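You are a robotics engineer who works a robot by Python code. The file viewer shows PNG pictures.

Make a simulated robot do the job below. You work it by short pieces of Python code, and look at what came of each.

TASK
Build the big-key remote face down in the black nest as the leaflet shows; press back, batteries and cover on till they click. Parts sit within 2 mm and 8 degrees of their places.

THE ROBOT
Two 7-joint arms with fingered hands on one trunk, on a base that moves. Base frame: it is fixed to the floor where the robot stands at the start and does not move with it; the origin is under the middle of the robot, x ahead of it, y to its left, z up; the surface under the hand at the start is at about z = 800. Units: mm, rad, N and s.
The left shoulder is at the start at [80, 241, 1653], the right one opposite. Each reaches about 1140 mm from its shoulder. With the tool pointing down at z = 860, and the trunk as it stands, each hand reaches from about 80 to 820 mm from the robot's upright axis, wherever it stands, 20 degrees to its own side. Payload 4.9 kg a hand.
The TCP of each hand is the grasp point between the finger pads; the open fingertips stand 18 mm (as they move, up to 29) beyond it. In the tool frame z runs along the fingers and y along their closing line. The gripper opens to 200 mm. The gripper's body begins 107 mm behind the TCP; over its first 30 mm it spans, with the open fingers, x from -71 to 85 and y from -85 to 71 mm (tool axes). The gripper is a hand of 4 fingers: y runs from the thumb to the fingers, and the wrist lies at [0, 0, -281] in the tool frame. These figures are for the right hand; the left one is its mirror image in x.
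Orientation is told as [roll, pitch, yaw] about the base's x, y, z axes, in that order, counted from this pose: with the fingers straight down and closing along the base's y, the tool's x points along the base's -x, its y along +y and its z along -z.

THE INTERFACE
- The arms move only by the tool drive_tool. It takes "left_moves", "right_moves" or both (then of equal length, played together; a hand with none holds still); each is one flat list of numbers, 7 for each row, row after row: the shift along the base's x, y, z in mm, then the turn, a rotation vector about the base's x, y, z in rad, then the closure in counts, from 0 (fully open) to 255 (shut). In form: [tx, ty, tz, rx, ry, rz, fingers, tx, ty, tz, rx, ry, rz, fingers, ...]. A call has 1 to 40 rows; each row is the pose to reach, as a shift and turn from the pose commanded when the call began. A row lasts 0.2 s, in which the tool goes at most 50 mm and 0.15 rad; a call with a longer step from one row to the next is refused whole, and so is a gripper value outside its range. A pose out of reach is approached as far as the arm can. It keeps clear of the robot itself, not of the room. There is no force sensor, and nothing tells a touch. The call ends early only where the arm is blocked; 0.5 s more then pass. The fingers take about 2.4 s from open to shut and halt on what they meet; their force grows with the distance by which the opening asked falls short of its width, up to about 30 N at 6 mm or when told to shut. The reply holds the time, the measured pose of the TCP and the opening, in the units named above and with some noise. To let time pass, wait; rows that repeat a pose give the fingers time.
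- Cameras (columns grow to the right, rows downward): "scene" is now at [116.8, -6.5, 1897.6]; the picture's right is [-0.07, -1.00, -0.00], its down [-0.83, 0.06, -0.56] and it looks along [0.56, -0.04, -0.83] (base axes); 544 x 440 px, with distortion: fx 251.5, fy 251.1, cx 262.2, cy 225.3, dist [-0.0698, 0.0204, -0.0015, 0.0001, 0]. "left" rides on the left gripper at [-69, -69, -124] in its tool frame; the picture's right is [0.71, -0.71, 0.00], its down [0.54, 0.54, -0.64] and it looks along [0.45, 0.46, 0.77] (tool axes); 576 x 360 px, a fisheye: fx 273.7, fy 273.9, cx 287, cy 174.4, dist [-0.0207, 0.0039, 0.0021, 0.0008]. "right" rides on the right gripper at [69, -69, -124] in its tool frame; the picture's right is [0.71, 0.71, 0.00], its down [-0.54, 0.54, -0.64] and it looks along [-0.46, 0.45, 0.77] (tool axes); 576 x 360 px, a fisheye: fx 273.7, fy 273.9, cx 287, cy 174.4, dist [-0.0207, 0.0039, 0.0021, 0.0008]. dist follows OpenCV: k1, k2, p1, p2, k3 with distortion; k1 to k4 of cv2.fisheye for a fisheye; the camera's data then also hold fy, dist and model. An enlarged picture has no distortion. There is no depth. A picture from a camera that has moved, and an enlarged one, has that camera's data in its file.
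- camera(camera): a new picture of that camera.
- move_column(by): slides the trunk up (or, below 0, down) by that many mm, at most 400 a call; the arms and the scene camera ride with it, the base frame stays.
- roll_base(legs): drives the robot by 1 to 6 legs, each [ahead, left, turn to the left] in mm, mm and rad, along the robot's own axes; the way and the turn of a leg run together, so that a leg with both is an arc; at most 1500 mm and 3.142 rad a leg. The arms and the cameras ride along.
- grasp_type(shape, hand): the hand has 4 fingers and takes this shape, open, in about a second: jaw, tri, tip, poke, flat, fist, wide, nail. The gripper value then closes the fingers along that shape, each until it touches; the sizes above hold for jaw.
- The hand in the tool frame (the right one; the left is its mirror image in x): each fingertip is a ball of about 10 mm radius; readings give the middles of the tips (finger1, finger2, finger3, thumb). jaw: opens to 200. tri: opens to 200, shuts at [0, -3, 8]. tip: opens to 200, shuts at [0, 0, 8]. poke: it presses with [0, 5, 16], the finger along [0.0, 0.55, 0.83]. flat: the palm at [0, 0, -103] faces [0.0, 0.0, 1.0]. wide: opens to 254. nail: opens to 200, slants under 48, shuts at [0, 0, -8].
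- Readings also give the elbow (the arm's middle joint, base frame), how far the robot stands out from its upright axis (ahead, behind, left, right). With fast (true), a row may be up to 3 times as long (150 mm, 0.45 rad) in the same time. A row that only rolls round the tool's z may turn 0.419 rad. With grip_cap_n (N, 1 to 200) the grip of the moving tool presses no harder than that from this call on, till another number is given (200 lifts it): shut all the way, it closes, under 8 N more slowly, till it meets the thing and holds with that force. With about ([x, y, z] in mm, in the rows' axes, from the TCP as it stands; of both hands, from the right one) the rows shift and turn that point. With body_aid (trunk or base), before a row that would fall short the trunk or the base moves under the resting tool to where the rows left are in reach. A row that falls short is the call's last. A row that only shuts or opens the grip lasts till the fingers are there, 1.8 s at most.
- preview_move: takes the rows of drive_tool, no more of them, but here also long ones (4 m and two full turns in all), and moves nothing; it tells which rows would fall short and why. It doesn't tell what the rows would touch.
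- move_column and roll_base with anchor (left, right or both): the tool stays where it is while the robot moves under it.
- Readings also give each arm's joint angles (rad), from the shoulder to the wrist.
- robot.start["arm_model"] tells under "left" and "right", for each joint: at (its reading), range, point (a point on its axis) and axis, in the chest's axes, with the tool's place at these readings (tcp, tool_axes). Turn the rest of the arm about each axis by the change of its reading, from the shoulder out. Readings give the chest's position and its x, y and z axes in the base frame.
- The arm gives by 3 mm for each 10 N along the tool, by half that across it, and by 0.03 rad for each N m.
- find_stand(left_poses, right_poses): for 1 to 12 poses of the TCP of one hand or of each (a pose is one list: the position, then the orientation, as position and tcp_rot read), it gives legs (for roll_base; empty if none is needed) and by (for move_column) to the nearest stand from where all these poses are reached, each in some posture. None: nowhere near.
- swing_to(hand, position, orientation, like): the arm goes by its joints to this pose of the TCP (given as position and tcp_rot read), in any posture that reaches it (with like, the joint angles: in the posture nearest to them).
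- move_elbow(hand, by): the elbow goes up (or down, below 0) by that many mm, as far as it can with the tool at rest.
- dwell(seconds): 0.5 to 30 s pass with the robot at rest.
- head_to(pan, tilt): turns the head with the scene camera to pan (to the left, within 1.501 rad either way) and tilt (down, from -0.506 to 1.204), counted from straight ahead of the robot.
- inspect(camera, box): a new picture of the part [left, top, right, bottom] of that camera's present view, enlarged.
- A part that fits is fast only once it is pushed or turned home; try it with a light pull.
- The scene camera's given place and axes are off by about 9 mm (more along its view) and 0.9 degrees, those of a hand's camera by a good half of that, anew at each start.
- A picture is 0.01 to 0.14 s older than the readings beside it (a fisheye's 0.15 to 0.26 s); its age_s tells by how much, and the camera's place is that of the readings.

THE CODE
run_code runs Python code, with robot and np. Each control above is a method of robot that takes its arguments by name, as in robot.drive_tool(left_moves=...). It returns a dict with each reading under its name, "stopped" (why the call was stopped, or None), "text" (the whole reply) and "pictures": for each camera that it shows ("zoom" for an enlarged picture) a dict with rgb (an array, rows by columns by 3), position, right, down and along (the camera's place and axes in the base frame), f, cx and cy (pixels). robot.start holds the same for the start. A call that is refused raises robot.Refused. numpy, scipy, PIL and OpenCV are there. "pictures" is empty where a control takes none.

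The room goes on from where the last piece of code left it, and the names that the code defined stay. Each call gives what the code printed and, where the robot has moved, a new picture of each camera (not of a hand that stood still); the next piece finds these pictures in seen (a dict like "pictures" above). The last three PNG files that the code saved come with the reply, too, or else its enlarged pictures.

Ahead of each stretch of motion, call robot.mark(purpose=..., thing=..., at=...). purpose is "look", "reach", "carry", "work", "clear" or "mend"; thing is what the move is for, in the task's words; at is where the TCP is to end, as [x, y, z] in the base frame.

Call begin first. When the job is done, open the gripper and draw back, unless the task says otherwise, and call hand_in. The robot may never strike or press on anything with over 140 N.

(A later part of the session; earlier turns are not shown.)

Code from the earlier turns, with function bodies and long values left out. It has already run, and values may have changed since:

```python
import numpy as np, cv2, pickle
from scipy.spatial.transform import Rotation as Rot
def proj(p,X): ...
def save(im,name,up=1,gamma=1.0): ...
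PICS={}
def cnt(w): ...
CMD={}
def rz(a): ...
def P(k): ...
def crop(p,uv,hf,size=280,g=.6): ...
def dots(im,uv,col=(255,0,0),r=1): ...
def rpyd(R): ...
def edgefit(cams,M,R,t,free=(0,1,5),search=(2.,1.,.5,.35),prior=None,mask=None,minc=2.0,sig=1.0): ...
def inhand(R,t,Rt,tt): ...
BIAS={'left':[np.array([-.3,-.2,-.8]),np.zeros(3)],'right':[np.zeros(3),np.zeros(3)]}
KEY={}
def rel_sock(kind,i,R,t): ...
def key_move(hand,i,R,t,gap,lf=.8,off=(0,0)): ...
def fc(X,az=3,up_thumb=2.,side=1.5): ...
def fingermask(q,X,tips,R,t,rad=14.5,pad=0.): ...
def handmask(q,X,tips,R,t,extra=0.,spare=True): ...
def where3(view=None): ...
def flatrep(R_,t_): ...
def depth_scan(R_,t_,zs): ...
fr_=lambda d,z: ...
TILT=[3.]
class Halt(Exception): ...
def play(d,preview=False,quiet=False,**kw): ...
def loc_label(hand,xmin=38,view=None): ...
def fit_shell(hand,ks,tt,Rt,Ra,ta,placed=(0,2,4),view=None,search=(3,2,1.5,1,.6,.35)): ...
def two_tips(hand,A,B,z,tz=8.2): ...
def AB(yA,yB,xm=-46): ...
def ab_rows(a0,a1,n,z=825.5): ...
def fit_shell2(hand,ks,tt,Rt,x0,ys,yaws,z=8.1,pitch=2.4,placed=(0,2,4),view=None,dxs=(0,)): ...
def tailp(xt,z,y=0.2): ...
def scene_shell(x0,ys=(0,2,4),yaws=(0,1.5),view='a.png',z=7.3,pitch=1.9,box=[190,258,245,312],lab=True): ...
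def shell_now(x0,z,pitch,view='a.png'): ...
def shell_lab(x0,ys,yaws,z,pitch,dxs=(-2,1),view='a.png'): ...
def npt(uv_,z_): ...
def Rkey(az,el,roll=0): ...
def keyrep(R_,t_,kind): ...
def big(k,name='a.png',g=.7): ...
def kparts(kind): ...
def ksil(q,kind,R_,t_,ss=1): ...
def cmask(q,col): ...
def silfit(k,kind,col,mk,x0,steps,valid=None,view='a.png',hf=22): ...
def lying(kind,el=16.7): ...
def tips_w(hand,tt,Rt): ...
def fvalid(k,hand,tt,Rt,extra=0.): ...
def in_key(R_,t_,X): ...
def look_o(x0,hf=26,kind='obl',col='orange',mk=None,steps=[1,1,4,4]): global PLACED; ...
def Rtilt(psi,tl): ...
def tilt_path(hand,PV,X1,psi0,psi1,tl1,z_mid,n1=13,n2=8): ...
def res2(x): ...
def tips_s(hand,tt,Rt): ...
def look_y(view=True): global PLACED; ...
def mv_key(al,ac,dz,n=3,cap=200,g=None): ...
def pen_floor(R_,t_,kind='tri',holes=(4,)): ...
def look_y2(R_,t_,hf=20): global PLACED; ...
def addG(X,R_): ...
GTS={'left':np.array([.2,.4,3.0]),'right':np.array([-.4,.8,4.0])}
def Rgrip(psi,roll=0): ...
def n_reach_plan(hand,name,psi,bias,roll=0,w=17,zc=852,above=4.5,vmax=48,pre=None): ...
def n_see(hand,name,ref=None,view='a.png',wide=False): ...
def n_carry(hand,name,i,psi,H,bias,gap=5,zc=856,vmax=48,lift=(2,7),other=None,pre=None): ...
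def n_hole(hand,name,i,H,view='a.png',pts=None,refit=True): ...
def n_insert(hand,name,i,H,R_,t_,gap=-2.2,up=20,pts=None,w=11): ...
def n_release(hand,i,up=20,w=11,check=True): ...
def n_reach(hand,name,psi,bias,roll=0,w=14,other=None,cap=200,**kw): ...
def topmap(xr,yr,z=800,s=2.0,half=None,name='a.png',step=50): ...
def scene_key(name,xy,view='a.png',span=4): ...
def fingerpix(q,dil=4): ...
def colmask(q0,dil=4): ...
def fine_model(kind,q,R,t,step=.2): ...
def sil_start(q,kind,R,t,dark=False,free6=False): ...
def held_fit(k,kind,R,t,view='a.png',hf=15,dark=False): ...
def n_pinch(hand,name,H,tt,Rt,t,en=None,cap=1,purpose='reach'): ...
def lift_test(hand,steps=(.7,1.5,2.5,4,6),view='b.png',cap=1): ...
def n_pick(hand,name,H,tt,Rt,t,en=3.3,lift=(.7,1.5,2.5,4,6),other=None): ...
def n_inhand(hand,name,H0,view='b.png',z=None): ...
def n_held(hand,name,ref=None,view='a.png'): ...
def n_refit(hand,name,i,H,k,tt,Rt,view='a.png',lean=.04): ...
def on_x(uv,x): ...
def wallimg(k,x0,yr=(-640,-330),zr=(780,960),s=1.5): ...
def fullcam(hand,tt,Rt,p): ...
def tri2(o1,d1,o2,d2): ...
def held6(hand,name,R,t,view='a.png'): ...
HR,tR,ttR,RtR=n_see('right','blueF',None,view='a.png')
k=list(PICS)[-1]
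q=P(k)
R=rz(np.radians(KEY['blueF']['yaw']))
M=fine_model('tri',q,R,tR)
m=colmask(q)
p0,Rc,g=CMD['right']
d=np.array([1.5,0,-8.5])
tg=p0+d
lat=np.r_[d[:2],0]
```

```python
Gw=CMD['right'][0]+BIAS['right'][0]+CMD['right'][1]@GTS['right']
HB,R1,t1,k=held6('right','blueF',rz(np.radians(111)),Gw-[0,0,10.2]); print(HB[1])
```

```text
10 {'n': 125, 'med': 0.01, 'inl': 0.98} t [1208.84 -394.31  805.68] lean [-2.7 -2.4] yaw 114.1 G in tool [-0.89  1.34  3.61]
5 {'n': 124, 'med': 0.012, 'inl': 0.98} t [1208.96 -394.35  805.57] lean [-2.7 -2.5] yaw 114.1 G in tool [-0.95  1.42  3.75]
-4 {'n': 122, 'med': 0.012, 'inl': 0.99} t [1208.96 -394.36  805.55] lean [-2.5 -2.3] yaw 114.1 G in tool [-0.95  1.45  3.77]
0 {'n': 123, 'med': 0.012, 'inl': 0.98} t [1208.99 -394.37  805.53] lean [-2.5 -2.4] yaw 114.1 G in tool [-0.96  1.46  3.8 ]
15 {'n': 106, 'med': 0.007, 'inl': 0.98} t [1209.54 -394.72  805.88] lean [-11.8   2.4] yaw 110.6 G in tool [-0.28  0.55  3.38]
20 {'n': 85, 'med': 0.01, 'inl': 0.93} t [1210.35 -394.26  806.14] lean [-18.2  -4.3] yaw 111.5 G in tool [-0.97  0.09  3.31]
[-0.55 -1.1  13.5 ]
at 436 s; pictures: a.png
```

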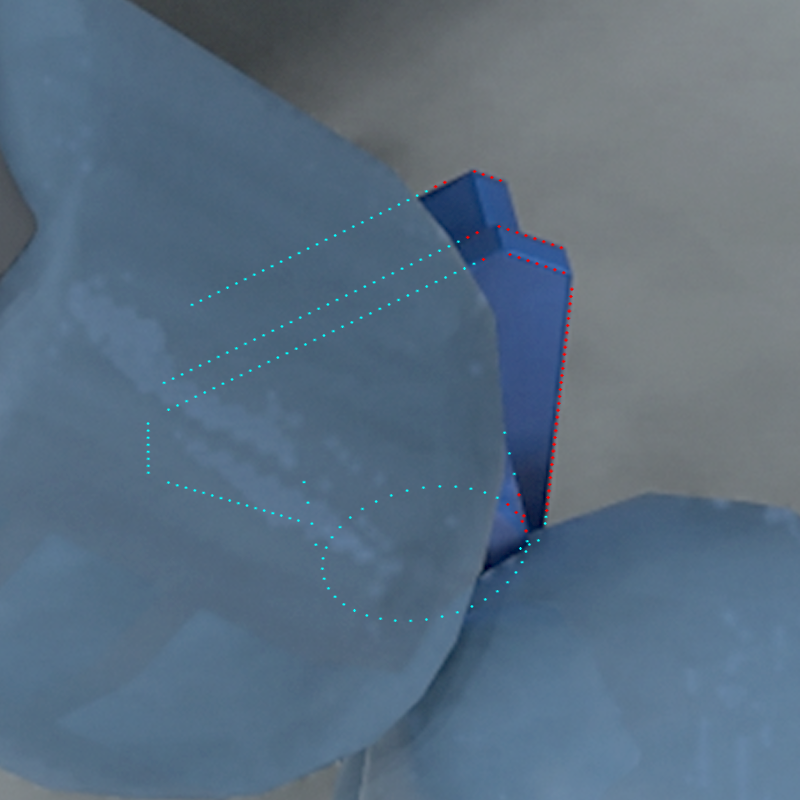

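```python
n_carry('right','blueF',4,-134,HB,(0,5.5,0),zc=872,lift=(5,16),gap=8)
R_,t_,tt,Rt,k=n_hole('right','blueF',4,HB,pts=([45,0,6],[-45,0,6]))
HB,R_,t_=n_refit('right','blueF',4,HB,k,tt,Rt,view='b.png')
```

```text
to [895.58 197.59 837.18] [  17.      0.   -137.91]
right t 441.3 pos [895.3 199.8 837.8] err [-0.28  2.21  0.62] rpy [  16.96   -0.17 -138.08] rerr [-0.08  0.15 -0.17] w 1.5 q [-0.337, 0.487, -0.955, 1.187, 0.129, -1.623, 2.044] chestz 1562.9
  tips [[142.0, -0.3, -9.4], [-0.3, 10.0, -7.9], [-140.4, -0.2, -9.6], [0.3, -10.0, -8.5]]
22 rows
shell seen off by [-0.27 -0.22  1.4 ] [ 0.   -0.12  0.24] {'n': 126, 'med': 0.021, 'inl': 0.98}
bias [ 0.26  6.15 -1.43] [-0.15  0.34 -0.44]
as gripped key vs hole: xyz [0.13 0.61 6.57] yaw -0.4 lean [-3.24  1.04]
refit [(113, [1.1, 0.7, 0.4]), (111, [0.2, 0.9, 0.3]), (111, [1.1, 0.6, 0.2])] {'n': 113, 'med': 0.015, 'inl': 1.0} in tool [ 0.56 -0.45 13.88]
key vs hole: xyz [1.43 0.88 6.4 ] yaw 1.2 lean [-10.48   3.51]
at 441 s; pictures: scene, right, a.png, b.png
```

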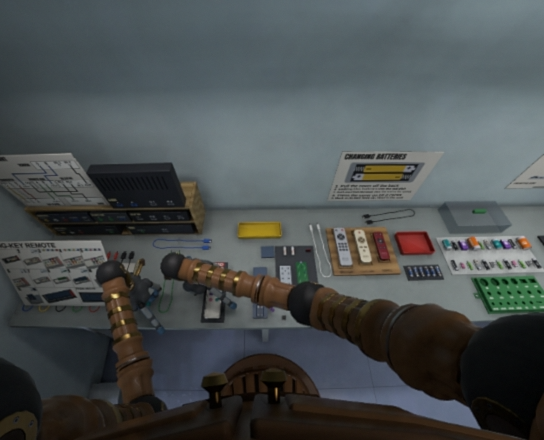

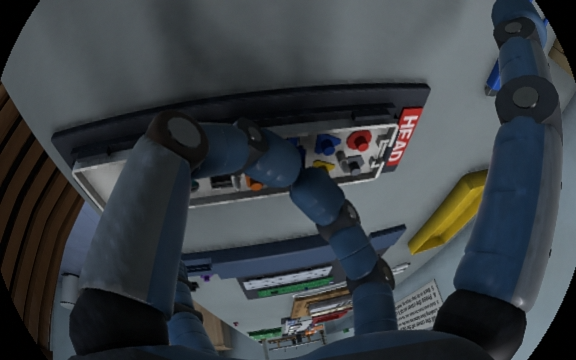

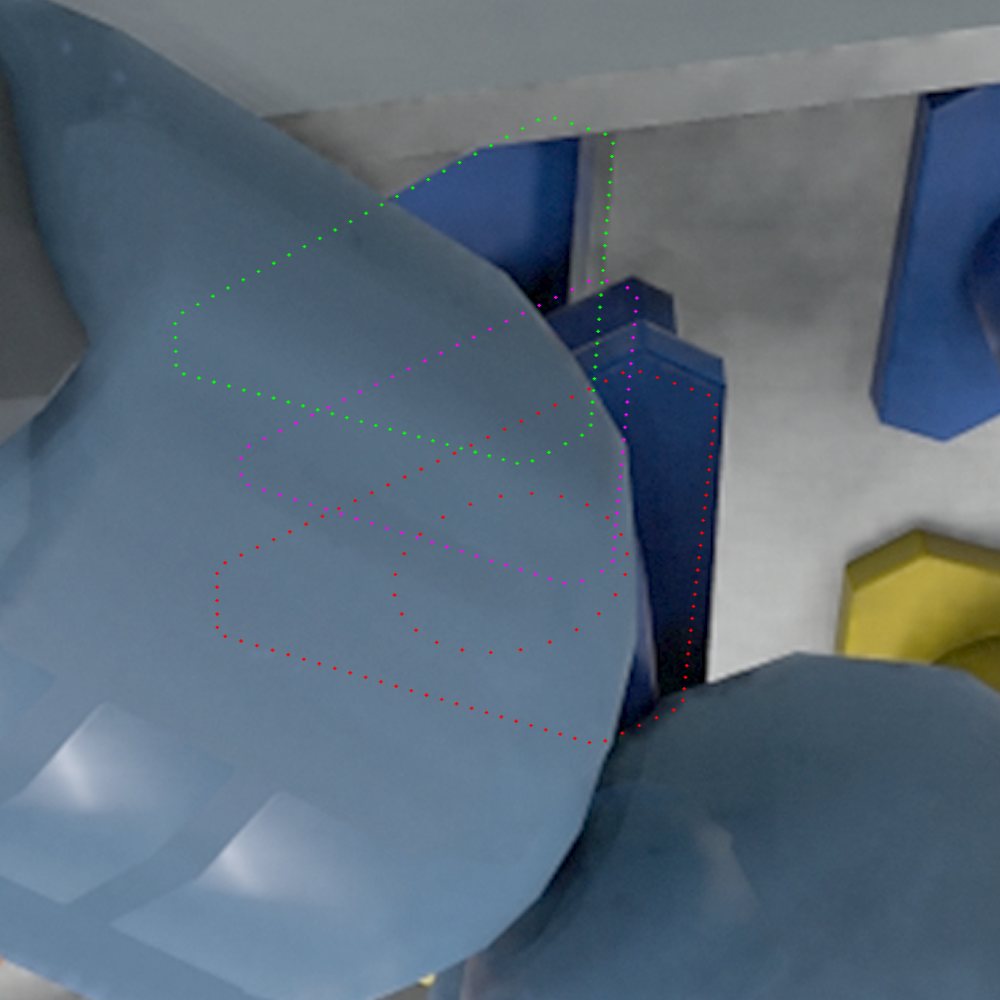

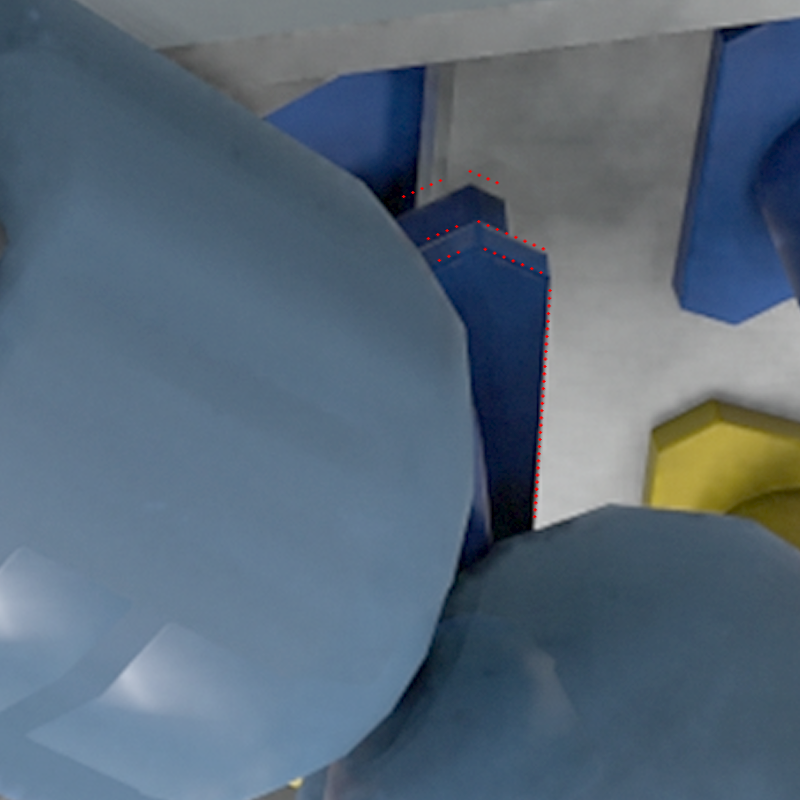

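```python
def refit6(hand,name,i,H,k,tt,Rt,view='b.png',angs=(-6,0,4,8,12),G0=None):
    kind=KEY[name]['kind']; q=P(k); m=colmask(q); R,t=Rt@H[0],tt+Rt@H[1]; res=[]; G=tt+Rt@(GTS[hand] if G0 is None else np.array(G0))
    for a in angs:
        for b in (-4,0,4):
            R0_=Rot.from_rotvec(np.radians(a)*Rt[:,0]+np.radians(b)*Rt[:,1]).as_matrix()@R
            for ox,oy in ((0,0),(.5,0),(-.5,0),(0,.5),(0,-.5)):
                t1=G-R0_@[0,0,10.2]+ox*Rt[:,0]+oy*Rt[:,1]; M=fine_model(kind,q,R0_,t1,.15); M=np.vstack([M]+[M[M[:,2]<1]]*2)
                try:
                    R1,t1,inf=edgefit([q],M,R0_,t1,free=(0,1,3,4,5),search=(.5,.3,.2),mask=m,minc=1.0,prior=np.array([1,1,1,.05,.05,.04])); res.append((inf['n']*inf['inl'],R1,t1,inf,M))
                except Exception as e: pass
    res.sort(key=lambda x:-x[0])
    for r_ in res[:6]: print(r_[3],'G',Rt.T@(r_[2]+r_[1]@[0,0,10.2]-tt),end=' '); rel_sock(kind,i,r_[1],r_[2])
    _,R1,t1,inf,M=res[0]; uv=proj(q,t1+[0,0,5])[0]; h_=16*q['f']/((t1-q['position'])@q['along']); s=800/(2*h_); im=crop(q,uv,h_,800); X=t1+M[::2,:3]@R1.T; ok=m(q,X)
    save(dots(im,(proj(q,X[ok])-uv)*s+399.5,(255,0,0),1.),view); return inhand(R1,t1,Rt,tt),R1,t1
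HB2,R_,t_=refit6('right','blueF',4,HB,k,tt,Rt,angs=(-8,-4,0,4,8),G0=(-.7,1.4,3.8)); print(np.degrees(np.arccos(-HB2[0][2,2])))
```

```text
{'n': 198, 'med': 0.013, 'inl': 1.0} G [-0.54  0.76  3.73] key vs hole: xyz [ 1.6  -0.32  6.66] yaw -0.5 lean [-12.24   9.73]
{'n': 197, 'med': 0.015, 'inl': 1.0} G [-0.69  0.93  4.04] key vs hole: xyz [ 1.65 -0.61  6.4 ] yaw -0.5 lean [-12.09   9.74]
{'n': 197, 'med': 0.014, 'inl': 1.0} G [-0.66  0.9   3.99] key vs hole: xyz [ 1.64 -0.56  6.44] yaw -0.5 lean [-12.1    9.73]
{'n': 200, 'med': 0.014, 'inl': 0.98} G [-0.54  0.73  3.69] key vs hole: xyz [ 1.57 -0.31  6.69] yaw -0.6 lean [-12.17   9.83]
{'n': 200, 'med': 0.014, 'inl': 0.98} G [-0.61  0.83  3.86] key vs hole: xyz [ 1.61 -0.46  6.54] yaw -0.5 lean [-12.14   9.79]
{'n': 200, 'med': 0.016, 'inl': 0.98} G [-0.52  0.71  3.65] key vs hole: xyz [ 1.56 -0.27  6.72] yaw -0.5 lean [-12.22   9.85]
2.4331736507971238
at 441 s; pictures: b.png
```

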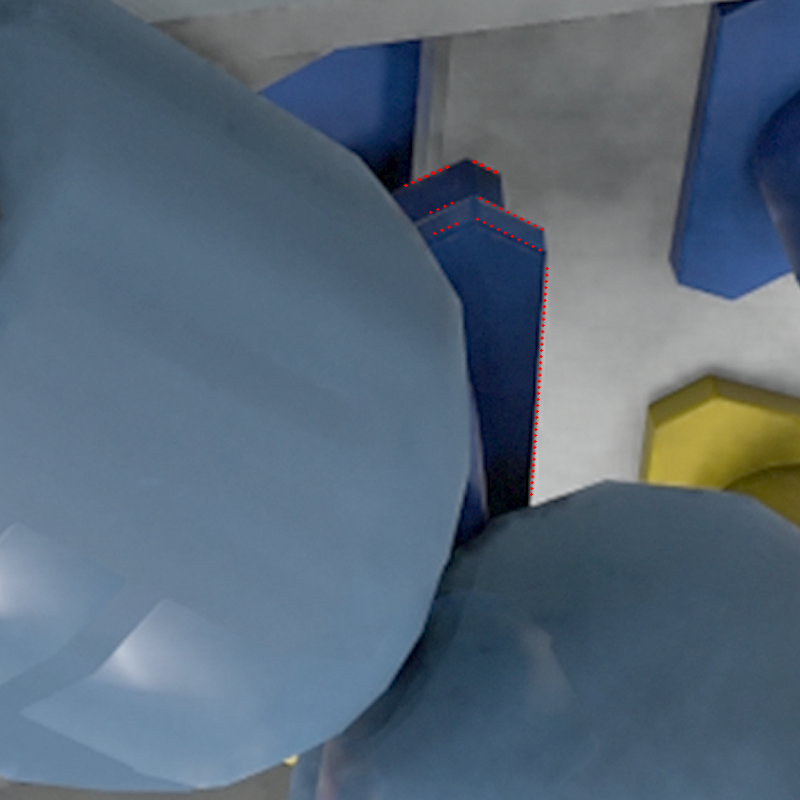

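```python
HB=HB2; p1,R1=key_move('right',4,R_,t_,5,1.0); print(p1-CMD['right'][0],rpyd(R1))
robot.mark(purpose='carry',thing='blue key',at=[float(v) for v in p1])
p0,Rc,g=CMD['right']; rv=Rot.from_matrix(R1@Rc.T).as_rotvec()
play({'right':[(p0+(p1-p0)*f_,Rot.from_rotvec(rv*f_).as_matrix()@Rc,255) for f_ in (.2,.5,.8,.96,1)]},grip_cap_n=1); TILT[0]=8
R_,t_,tt,Rt,k=n_hole('right','blueF',4,HB,pts=([45,0,6],[-45,0,6]))
HB,R_,t_=refit6('right','blueF',4,HB,k,tt,Rt,angs=(-3,0,3),G0=(-.6,1.1,4.0))
```

```text
[ 1.19 -2.06 -0.93] [   1.45   -1.67 -137.51]
right t 442.6 pos [896.7 196.1 836.2] err [-0.07  0.56 -0.05] rpy [   1.38   -1.89 -137.68] rerr [-0.1   0.21 -0.17] w 1.5 q [-0.243, 0.452, -0.86, 1.225, 0.323, -1.571, 1.871] chestz 1562.9
  tips [[142.0, -0.3, -9.4], [-0.3, 10.0, -7.9], [-140.4, -0.2, -9.6], [0.3, -10.0, -8.5]]
shell seen off by [-0.6   0.76 -0.57] [ 0.24 -0.11  0.12] {'n': 134, 'med': 0.022, 'inl': 0.99}
bias [ 1.15  5.37 -0.48] [-0.33  0.3  -0.27]
as gripped key vs hole: xyz [ 0.96 -0.75  5.95] yaw 0.1 lean [-0.28  0.22]
{'n': 193, 'med': 0.011, 'inl': 1.0} G [-0.58  0.95  3.99] key vs hole: xyz [ 0.95 -1.04  5.7 ] yaw 0.0 lean [0.42 0.85]
{'n': 192, 'med': 0.011, 'inl': 1.0} G [-0.57  0.93  3.95] key vs hole: xyz [ 0.95 -1.01  5.73] yaw 0.0 lean [0.38 0.84]
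{'n': 192, 'med': 0.01, 'inl': 1.0} G [-0.56  0.92  3.94] key vs hole: xyz [ 0.96 -0.99  5.74] yaw 0.0 lean [0.35 0.81]
{'n': 192, 'med': 0.009, 'inl': 1.0} G [-0.58  0.94  3.98] key vs hole: xyz [ 0.96 -1.03  5.7 ] yaw 0.0 lean [0.34 0.84]
{'n': 192, 'med': 0.01, 'inl': 1.0} G [-0.57  0.93  3.96] key vs hole: xyz [ 0.96 -1.02  5.72] yaw 0.1 lean [0.31 0.86]
{'n': 192, 'med': 0.01, 'inl': 1.0} G [-0.59  0.95  3.99] key vs hole: xyz [ 0.96 -1.03  5.69] yaw 0.1 lean [0.33 0.8 ]
at 443 s; pictures: scene, right, a.png, b.png
```

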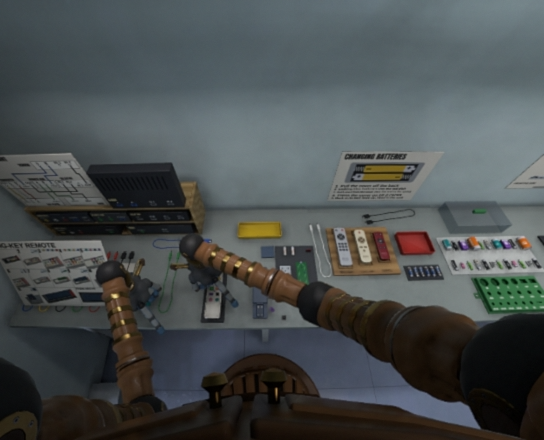

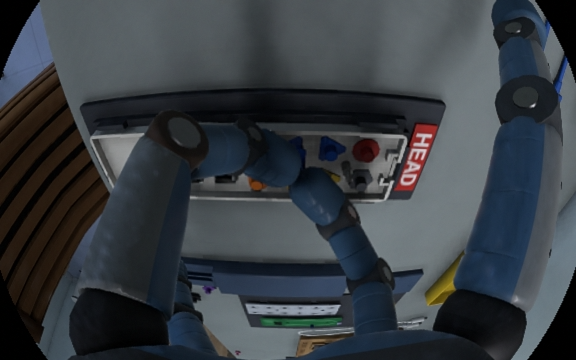

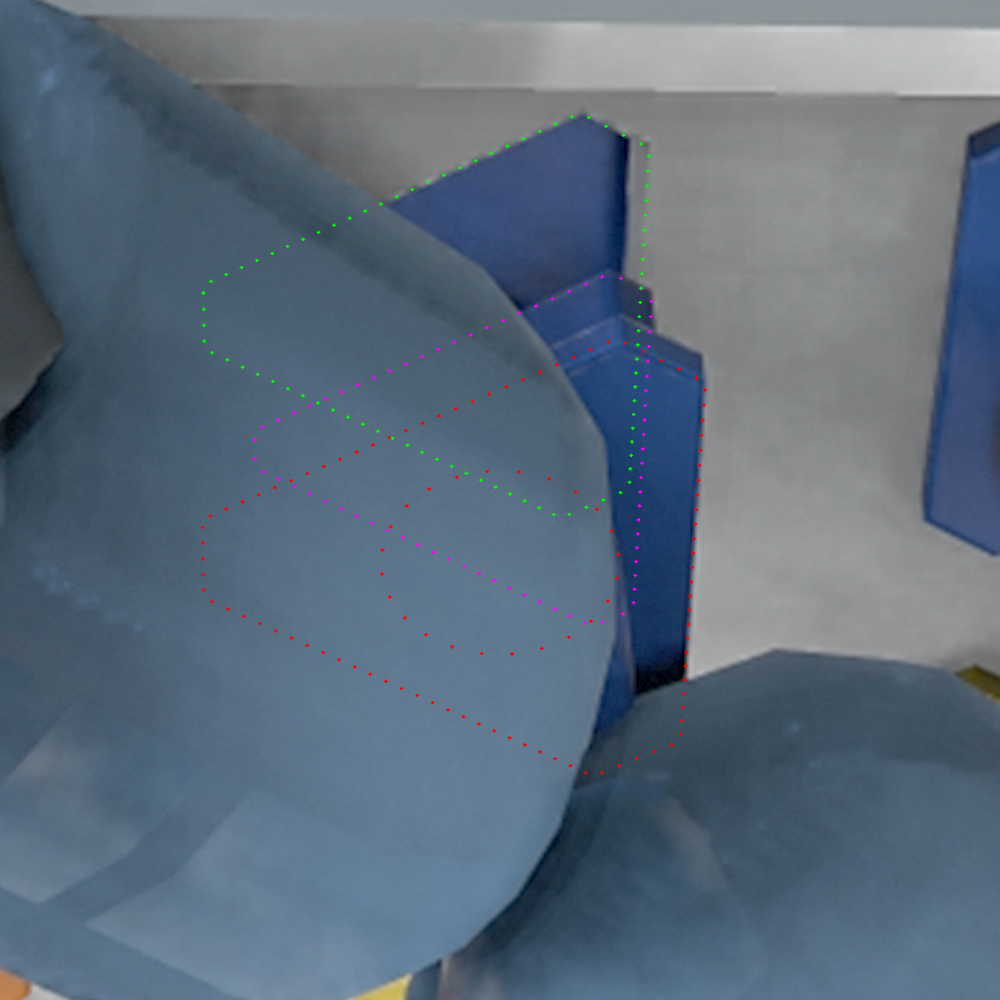

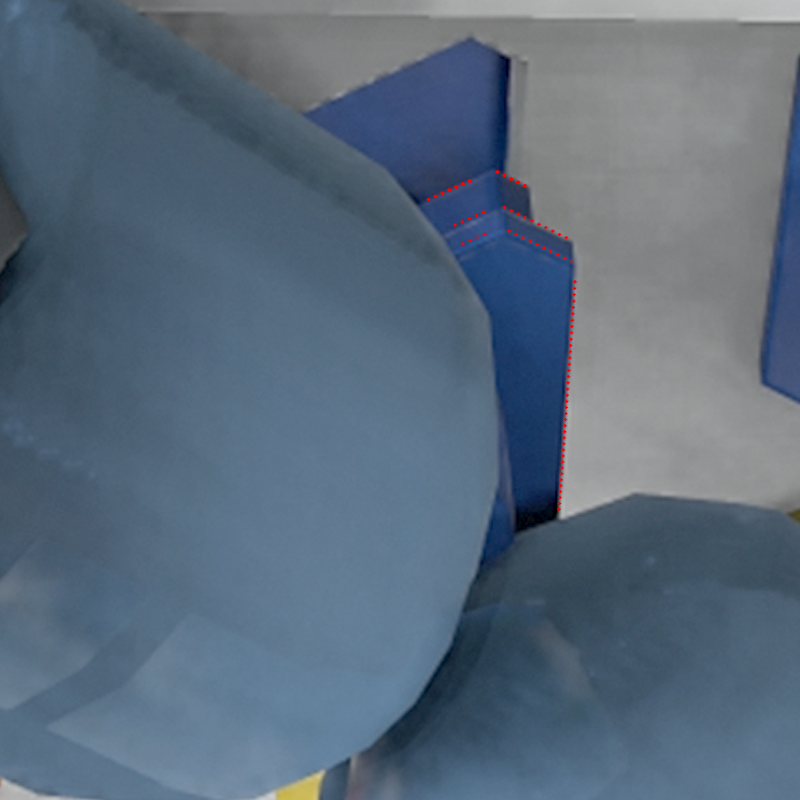

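```python
R_,t_,tt,Rt,k=n_insert('right','blueF',4,HB,R_,t_,gap=-2.3,pts=([45,0,6],[-45,0,6]))
```

```text
shell seen off by [ 0.78  0.09 -0.78] [-0.   -0.14  0.17] {'n': 122, 'med': 0.018, 'inl': 1.0}
bias [0.57 5.32 0.39] [-0.19  0.32 -0.28]
as gripped key vs hole: xyz [-0.59 -0.04  1.87] yaw -0.0 lean [0.45 0.71]
shell seen off by [1.11 0.85 0.09] [ 0.02 -0.05  0.07] {'n': 123, 'med': 0.016, 'inl': 1.0}
bias [-0.36  4.99 -0.21] [-0.22  0.26 -0.3 ]
as gripped key vs hole: xyz [-0.89 -0.4  -2.9 ] yaw -0.0 lean [0.39 0.74]
at 445 s; pictures: scene, right, a.png, b.png
```

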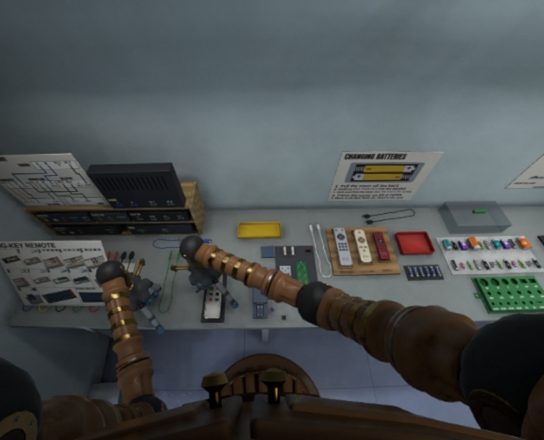

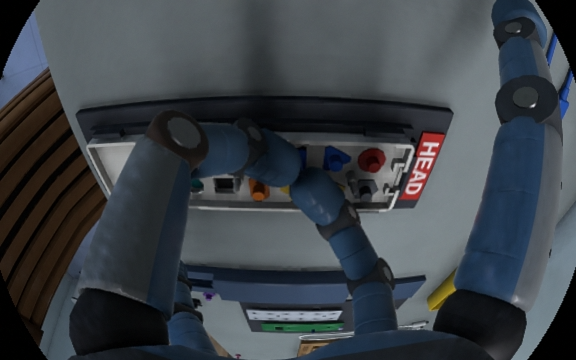

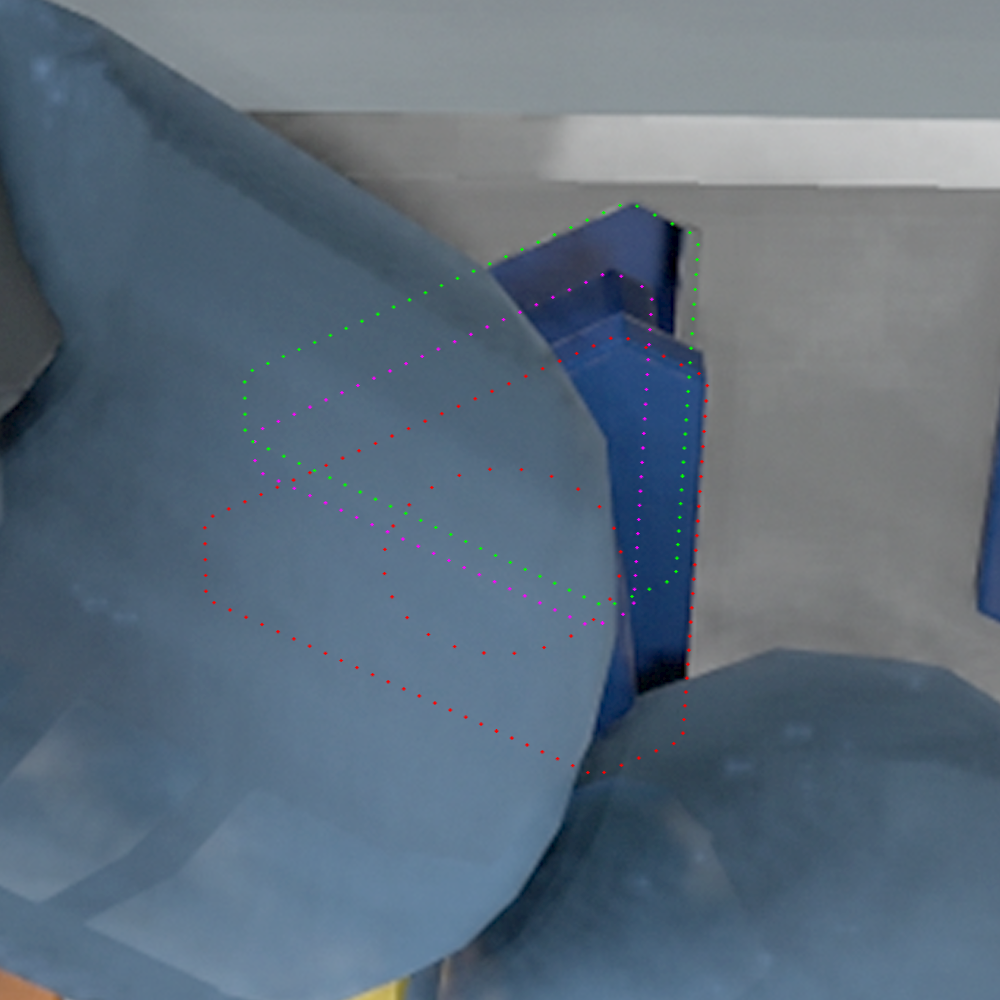

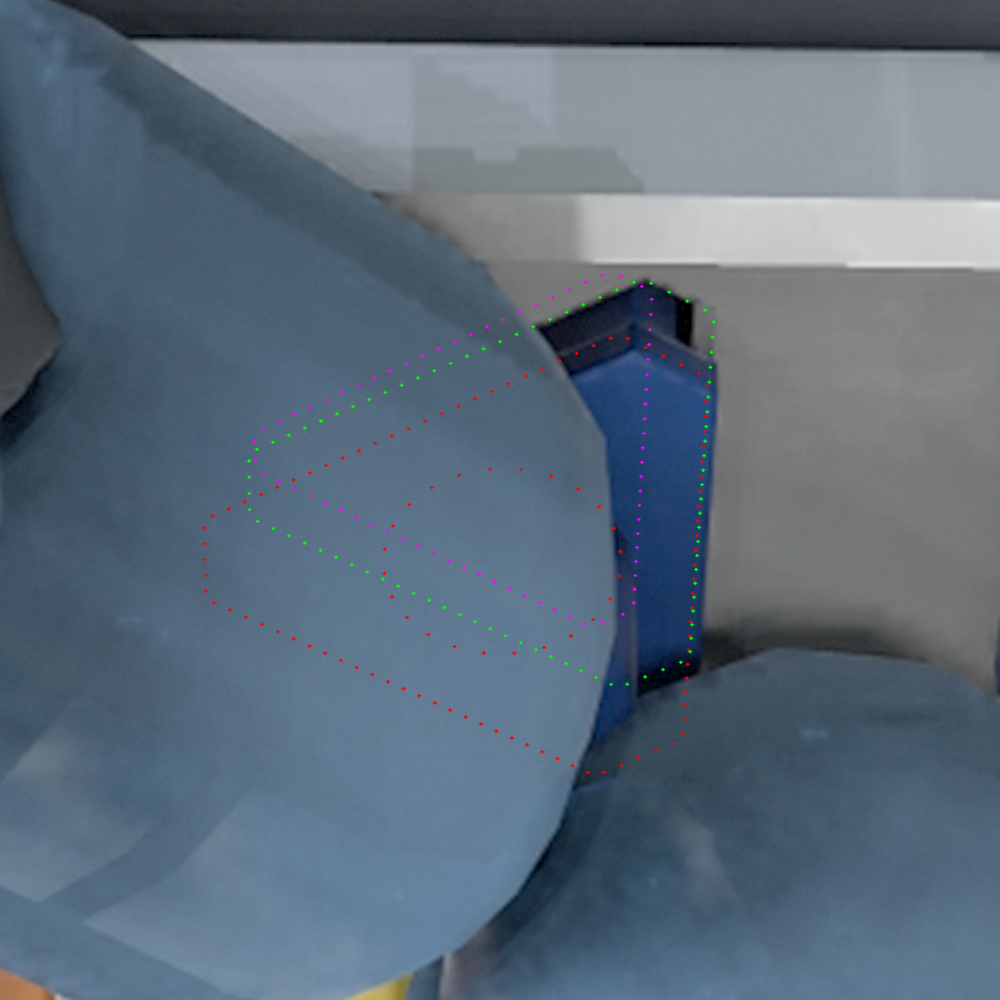

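```python
p0,Rc,g=CMD['right']; play({'right':[(p0+[.8,.3,0],Rc,255)]},grip_cap_n=1,quiet=True)
n_release('right',4)
```

```text
shell seen off by [0.14 0.13 0.44] [0.02 0.01 0.2 ] {'n': 165, 'med': 0.018, 'inl': 1.0}
bias [-0.26  4.85 -1.19] [-0.16  0.22 -0.32]
blueD {'n': 173, 'med': 0.028, 'inl': 0.99} key vs hole: xyz [ 0.27  0.1  -5.  ] yaw -0.1 lean [0. 0.]
blueD {'n': 172, 'med': 0.026, 'inl': 0.99} key vs hole: xyz [ 0.27  0.09 -5.  ] yaw -0.0 lean [0. 0.]
at 447 s; pictures: scene, right, c.png
```

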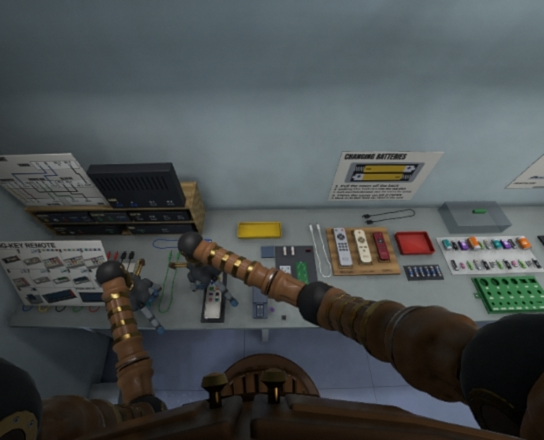

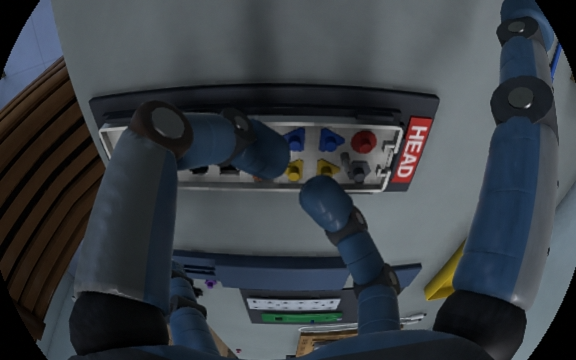

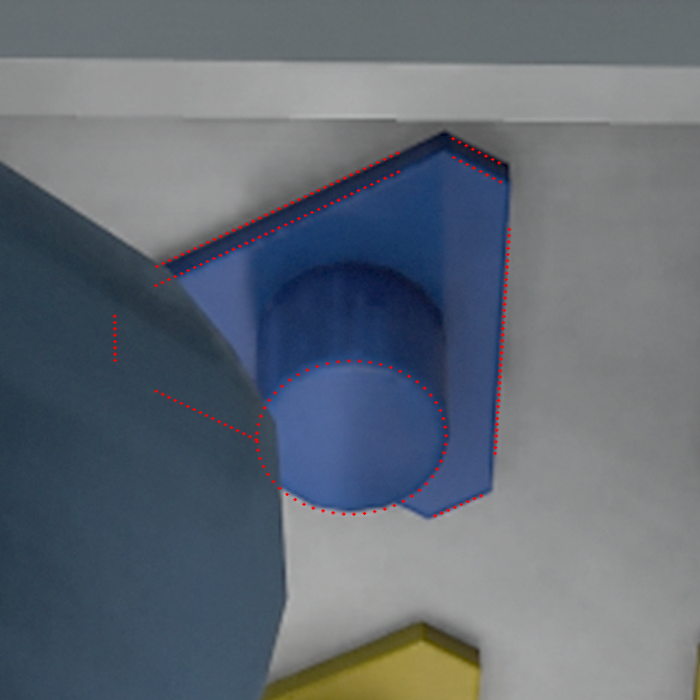

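```python
n_reach('right','pink',-148,(-1.3,5.0,-0.8),w=14,zc=874,above=7)
HR,tR,ttR,RtR=n_see('right','pink',None,view='b.png',wide=True)
HL,tL,ttL,RtL=n_see('left','teal',None,view='a.png',wide=True)
```

```text
right t 453.1 pos [ 709.7 -554.6  820.9] err [-0.27  0.21 -0.55] rpy [   0.06   -0.23 -147.99] rerr [-0.17  0.16  0.01] w 15.5 q [0.476, -0.122, 0.412, 1.754, 0.044, -1.641, 0.133] chestz 1561.3
  tips [[146.5, 0.0, -13.1], [0.3, 16.4, -7.3], [-142.4, -0.3, -10.3], [0.0, -16.6, -8.3]]
22 rows
bias [-0.81  4.56 -0.83] [-0.15  0.19 -0.04]
pink was [ 709.21 -551.24  799.45] 64.7 now [ 709.04 -549.87  799.45] 64.8 {'n': 69, 'med': 0.025, 'inl': 0.88, 'score': 3.77} in tool [ 0.19 -0.4  21.17] | by size [-0.46  0.46 22.69]
G in key frame [ 0.6 -1.8 17.2]
bias [ 0.03 -2.49 -2.42] [0.39 0.12 0.03]
teal was [827.48 458.96 799.45] 16.0 now [825.75 456.22 799.45] 17.2 {'n': 61, 'med': 0.042, 'inl': 0.98, 'score': 3.21} in tool [ 2.51  1.04 21.98] | by size [ 2.62  1.17 22.24]
G in key frame [ 1.8  1.3 18.4]
at 453 s; pictures: scene, right, b.png, a.png
```

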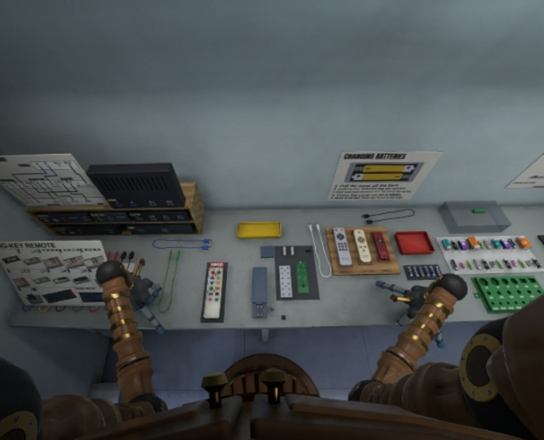

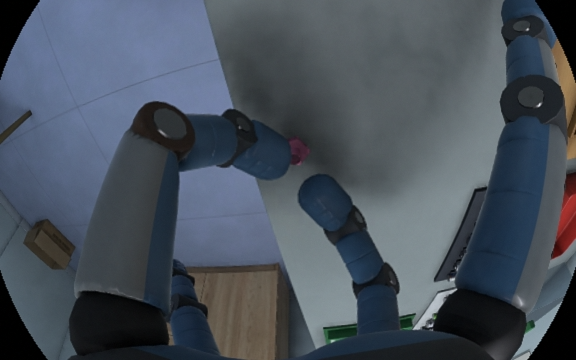

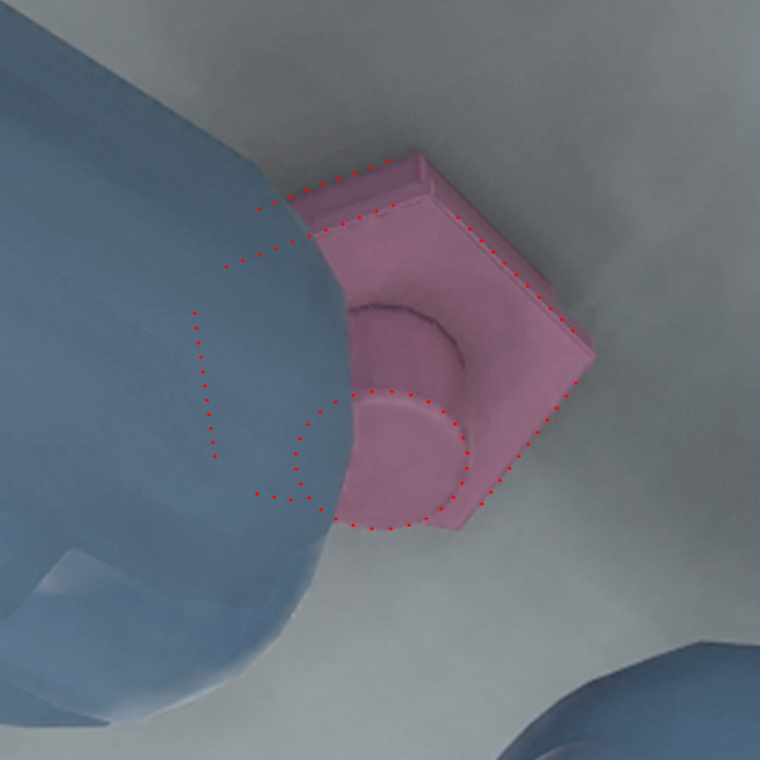

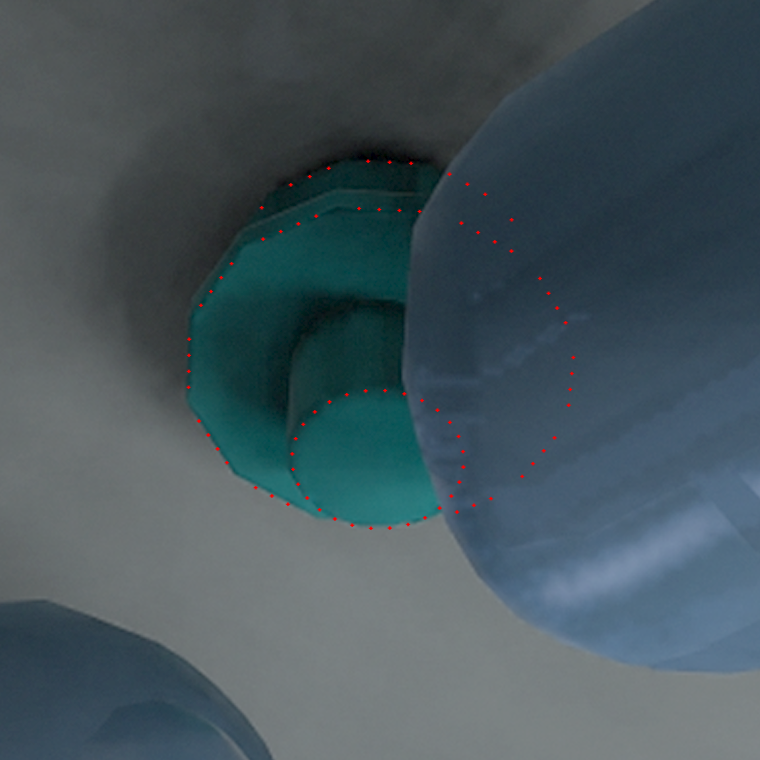

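```python
HL=n_pick('left','teal',HL,ttL,RtL,tL,en=3.4)
```

```text
centring by [-1.76 -1.27 -8.59]
left t 455.4 pos [826.2 454.2 812.9] err [-0.46 -3.68 -2.36] rpy [ 0.4  -0.11 35.07] rerr [0.39 0.14 0.07] w 0.9 q [-0.093, -0.131, 0.52, 1.735, 0.061, -1.618, 1.759] chestz 1561.3
  tips [[-142.6, 0.0, -9.4], [0.0, 11.3, -7.8], [138.1, -0.2, -6.9], [0.1, -10.0, -7.9]]
silhouette [1.19 0.79 0.06] cost 6.7
edges [-0.31  0.14  0.  ] 0.4 {'n': 151, 'med': 0.025, 'inl': 0.99}
teal in tool [-0.85  1.85 13.85] yaw 17.6 z 799.1
left t 456.8 pos [826.1 454.7 818.3] err [-0.56 -3.18 -2.96] rpy [ 0.4  -0.11 35.07] rerr [0.39 0.14 0.07] w 0.9 q [-0.091, -0.133, 0.52, 1.749, 0.061, -1.632, 1.758] chestz 1561.3
  tips [[-142.1, -0.3, -8.3], [0.0, 11.3, -7.8], [138.8, -0.6, -5.7], [0.1, -10.0, -7.9]]
silhouette [ 0.71 -0.37  0.94] cost 5.1
edges [-0.35  0.28  0.  ] -1.9 {'n': 154, 'med': 0.053, 'inl': 0.99}
teal lifted, in tool [-1.22  1.14 13.85] turned [-0.   0.  -0.9]
at 457 s; pictures: scene, left, a.png, b.png
```

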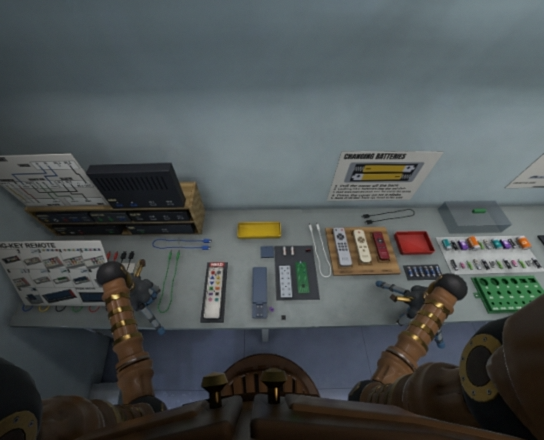

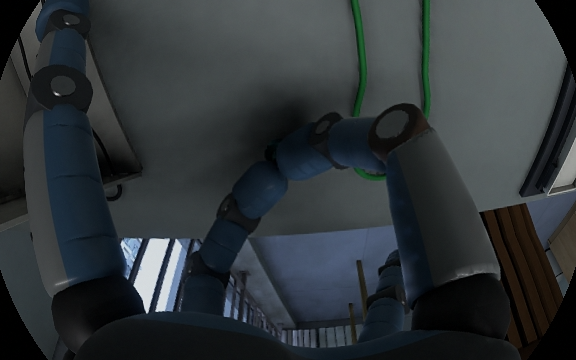

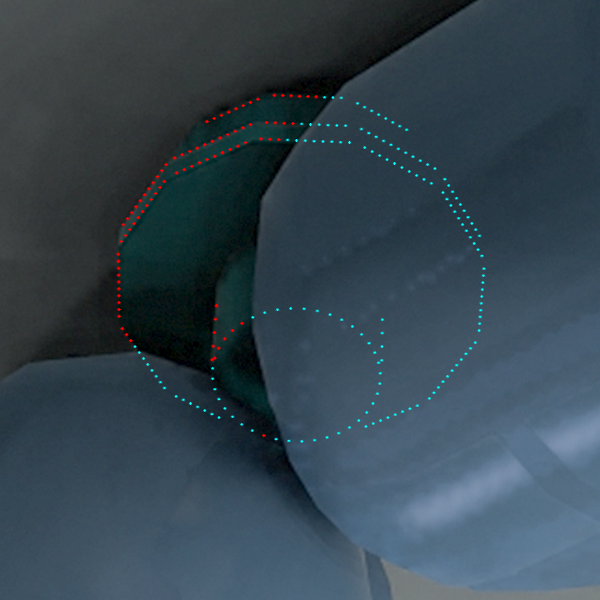

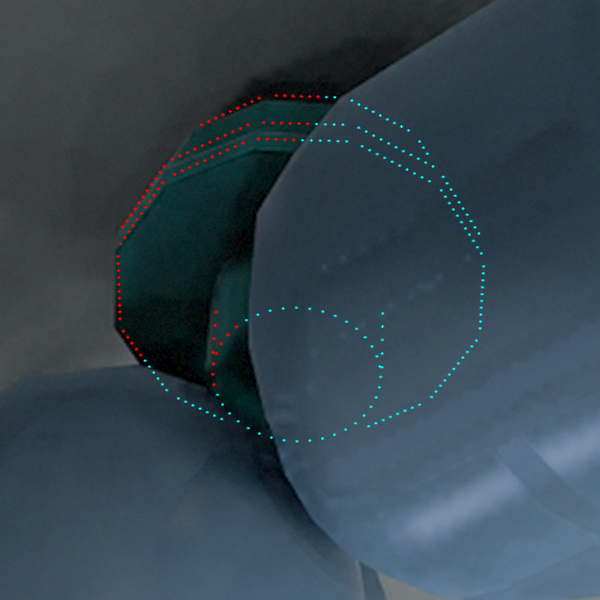

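```python
n_carry('left','teal',11,40,HL,(1.4,-2,-1.8),zc=854,lift=(4,),gap=6)
R_,t_,tt,Rt,k=n_hole('left','teal',11,HL,pts=([-10,0,6],[-80,0,6]))
HL,R_,t_=refit6('left','teal',11,HL,k,tt,Rt,angs=(-4,0,4),G0=(HL[1][0],HL[1][1],3.65))
```

```text
to [825.31 179.84 837.59] [ 0.    0.   43.24]
left t 459.4 pos [824.  174.4 833.9] err [-1.31 -5.44 -3.69] rpy [ 0.29 -0.11 42.97] rerr [ 0.29  0.11 -0.26] w 0.9 q [-0.29, -0.208, 0.047, 1.873, 0.005, -1.669, 2.566] chestz 1563.2
  tips [[-142.1, -0.3, -8.3], [0.0, 11.3, -7.8], [138.8, -0.6, -5.7], [0.1, -10.0, -7.9]]
12 rows
shell seen off by [-0.69 -2.91 -0.93] [ 0.11 -0.08  0.02] {'n': 413, 'med': 0.019, 'inl': 0.99}
bias [ 1.27 -1.52 -1.86] [ 0.16  0.28 -0.24]
as gripped key vs hole: xyz [-0.22  0.51  5.94] yaw -0.2 lean [0.06 0.13]
{'n': 372, 'med': 0.034, 'inl': 0.99} G [-1.28  1.7   3.61] key vs hole: xyz [-0.08  0.91  5.99] yaw -3.2 lean [-2.51  0.05]
{'n': 371, 'med': 0.034, 'inl': 0.99} G [-1.29  1.71  3.62] key vs hole: xyz [-0.08  0.9   5.98] yaw -3.2 lean [-2.52  0.12]
{'n': 370, 'med': 0.033, 'inl': 0.99} G [-1.27  1.71  3.64] key vs hole: xyz [-0.09  0.91  5.96] yaw -3.2 lean [-2.52  0.03]
{'n': 367, 'med': 0.034, 'inl': 0.98} G [-1.28  1.71  3.64] key vs hole: xyz [-0.1   0.93  5.96] yaw -3.4 lean [-2.5  -0.05]
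{'n': 357, 'med': 0.031, 'inl': 0.99} G [-1.29  1.71  3.62] key vs hole: xyz [-0.08  0.93  5.98] yaw -3.5 lean [-2.53 -0.05]
{'n': 356, 'med': 0.032, 'inl': 0.99} G [-1.28  1.7   3.61] key vs hole: xyz [-0.07  0.93  5.99] yaw -3.3 lean [-2.53 -0.05]
at 459 s; pictures: scene, left, a.png, b.png
```

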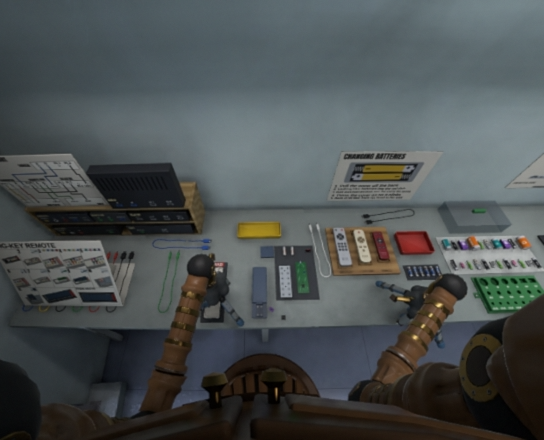

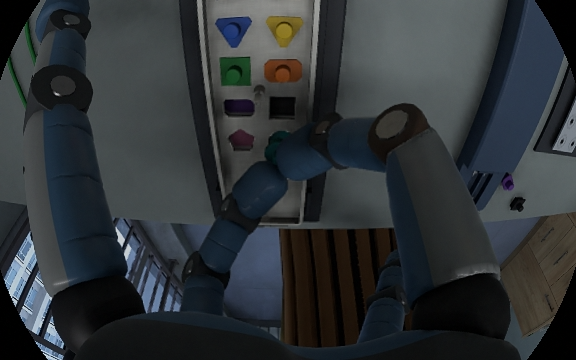

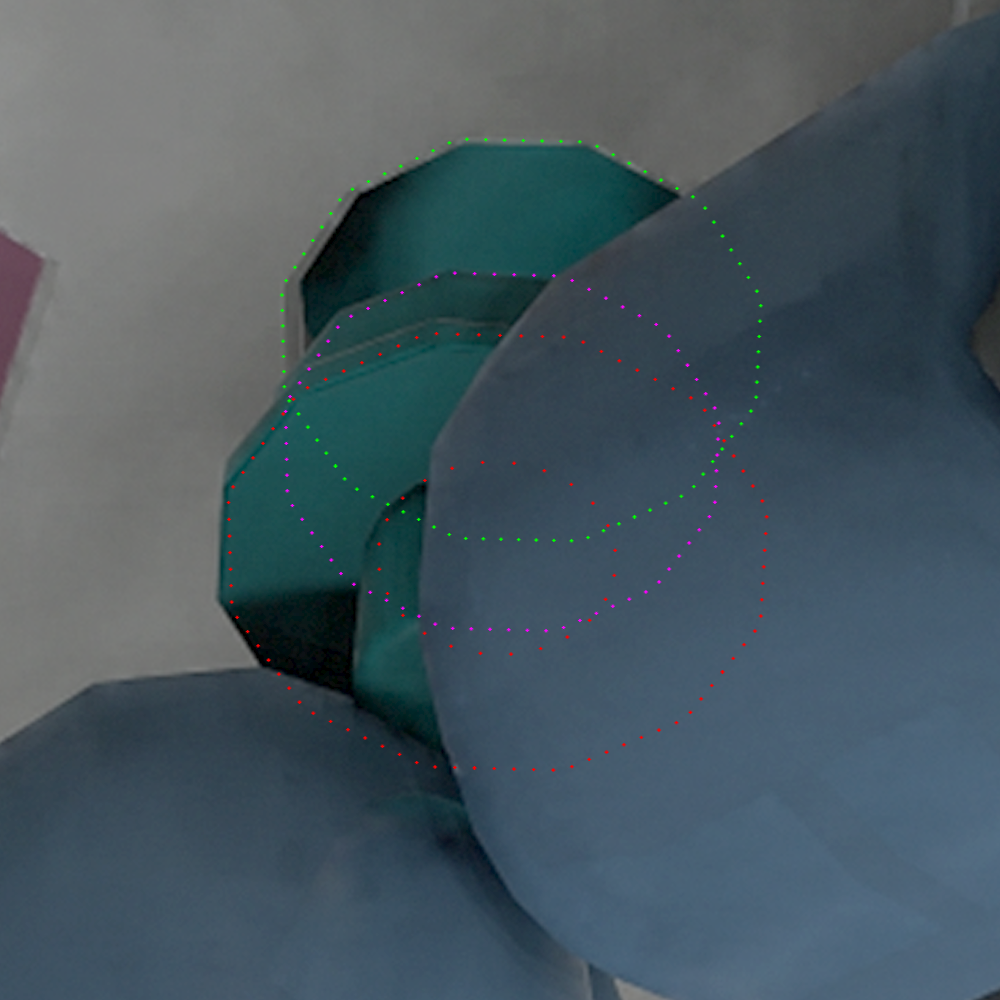

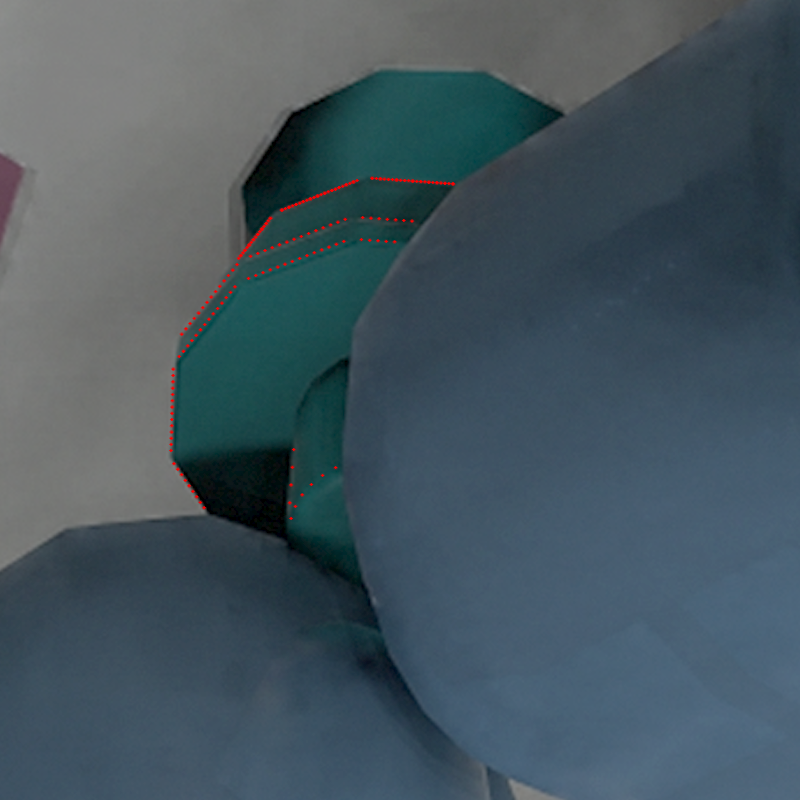

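```python
R_,t_,tt,Rt,k=n_insert('left','teal',11,HL,R_,t_,gap=-2.5,pts=([-10,0,6],[-80,0,6]))
```

```text
shell seen off by [-1.07 -2.25 -0.98] [ 0.21 -0.02  0.11] {'n': 393, 'med': 0.02, 'inl': 0.99}
bias [ 1.97 -1.13 -1.98] [ 0.09  0.34 -0.42]
as gripped key vs hole: xyz [0.67 0.41 0.88] yaw -0.2 lean [-2.45 -0.03]
shell seen off by [-0.21 -1.22 -0.39] [ 0.22 -0.08  0.11] {'n': 392, 'med': 0.017, 'inl': 1.0}
bias [ 1.32 -1.95 -2.48] [0.15 0.32 0.02]
as gripped key vs hole: xyz [-0.62 -0.85 -2.99] yaw 0.3 lean [-2.47 -0.11]
at 461 s; pictures: scene, left, a.png, b.png
```

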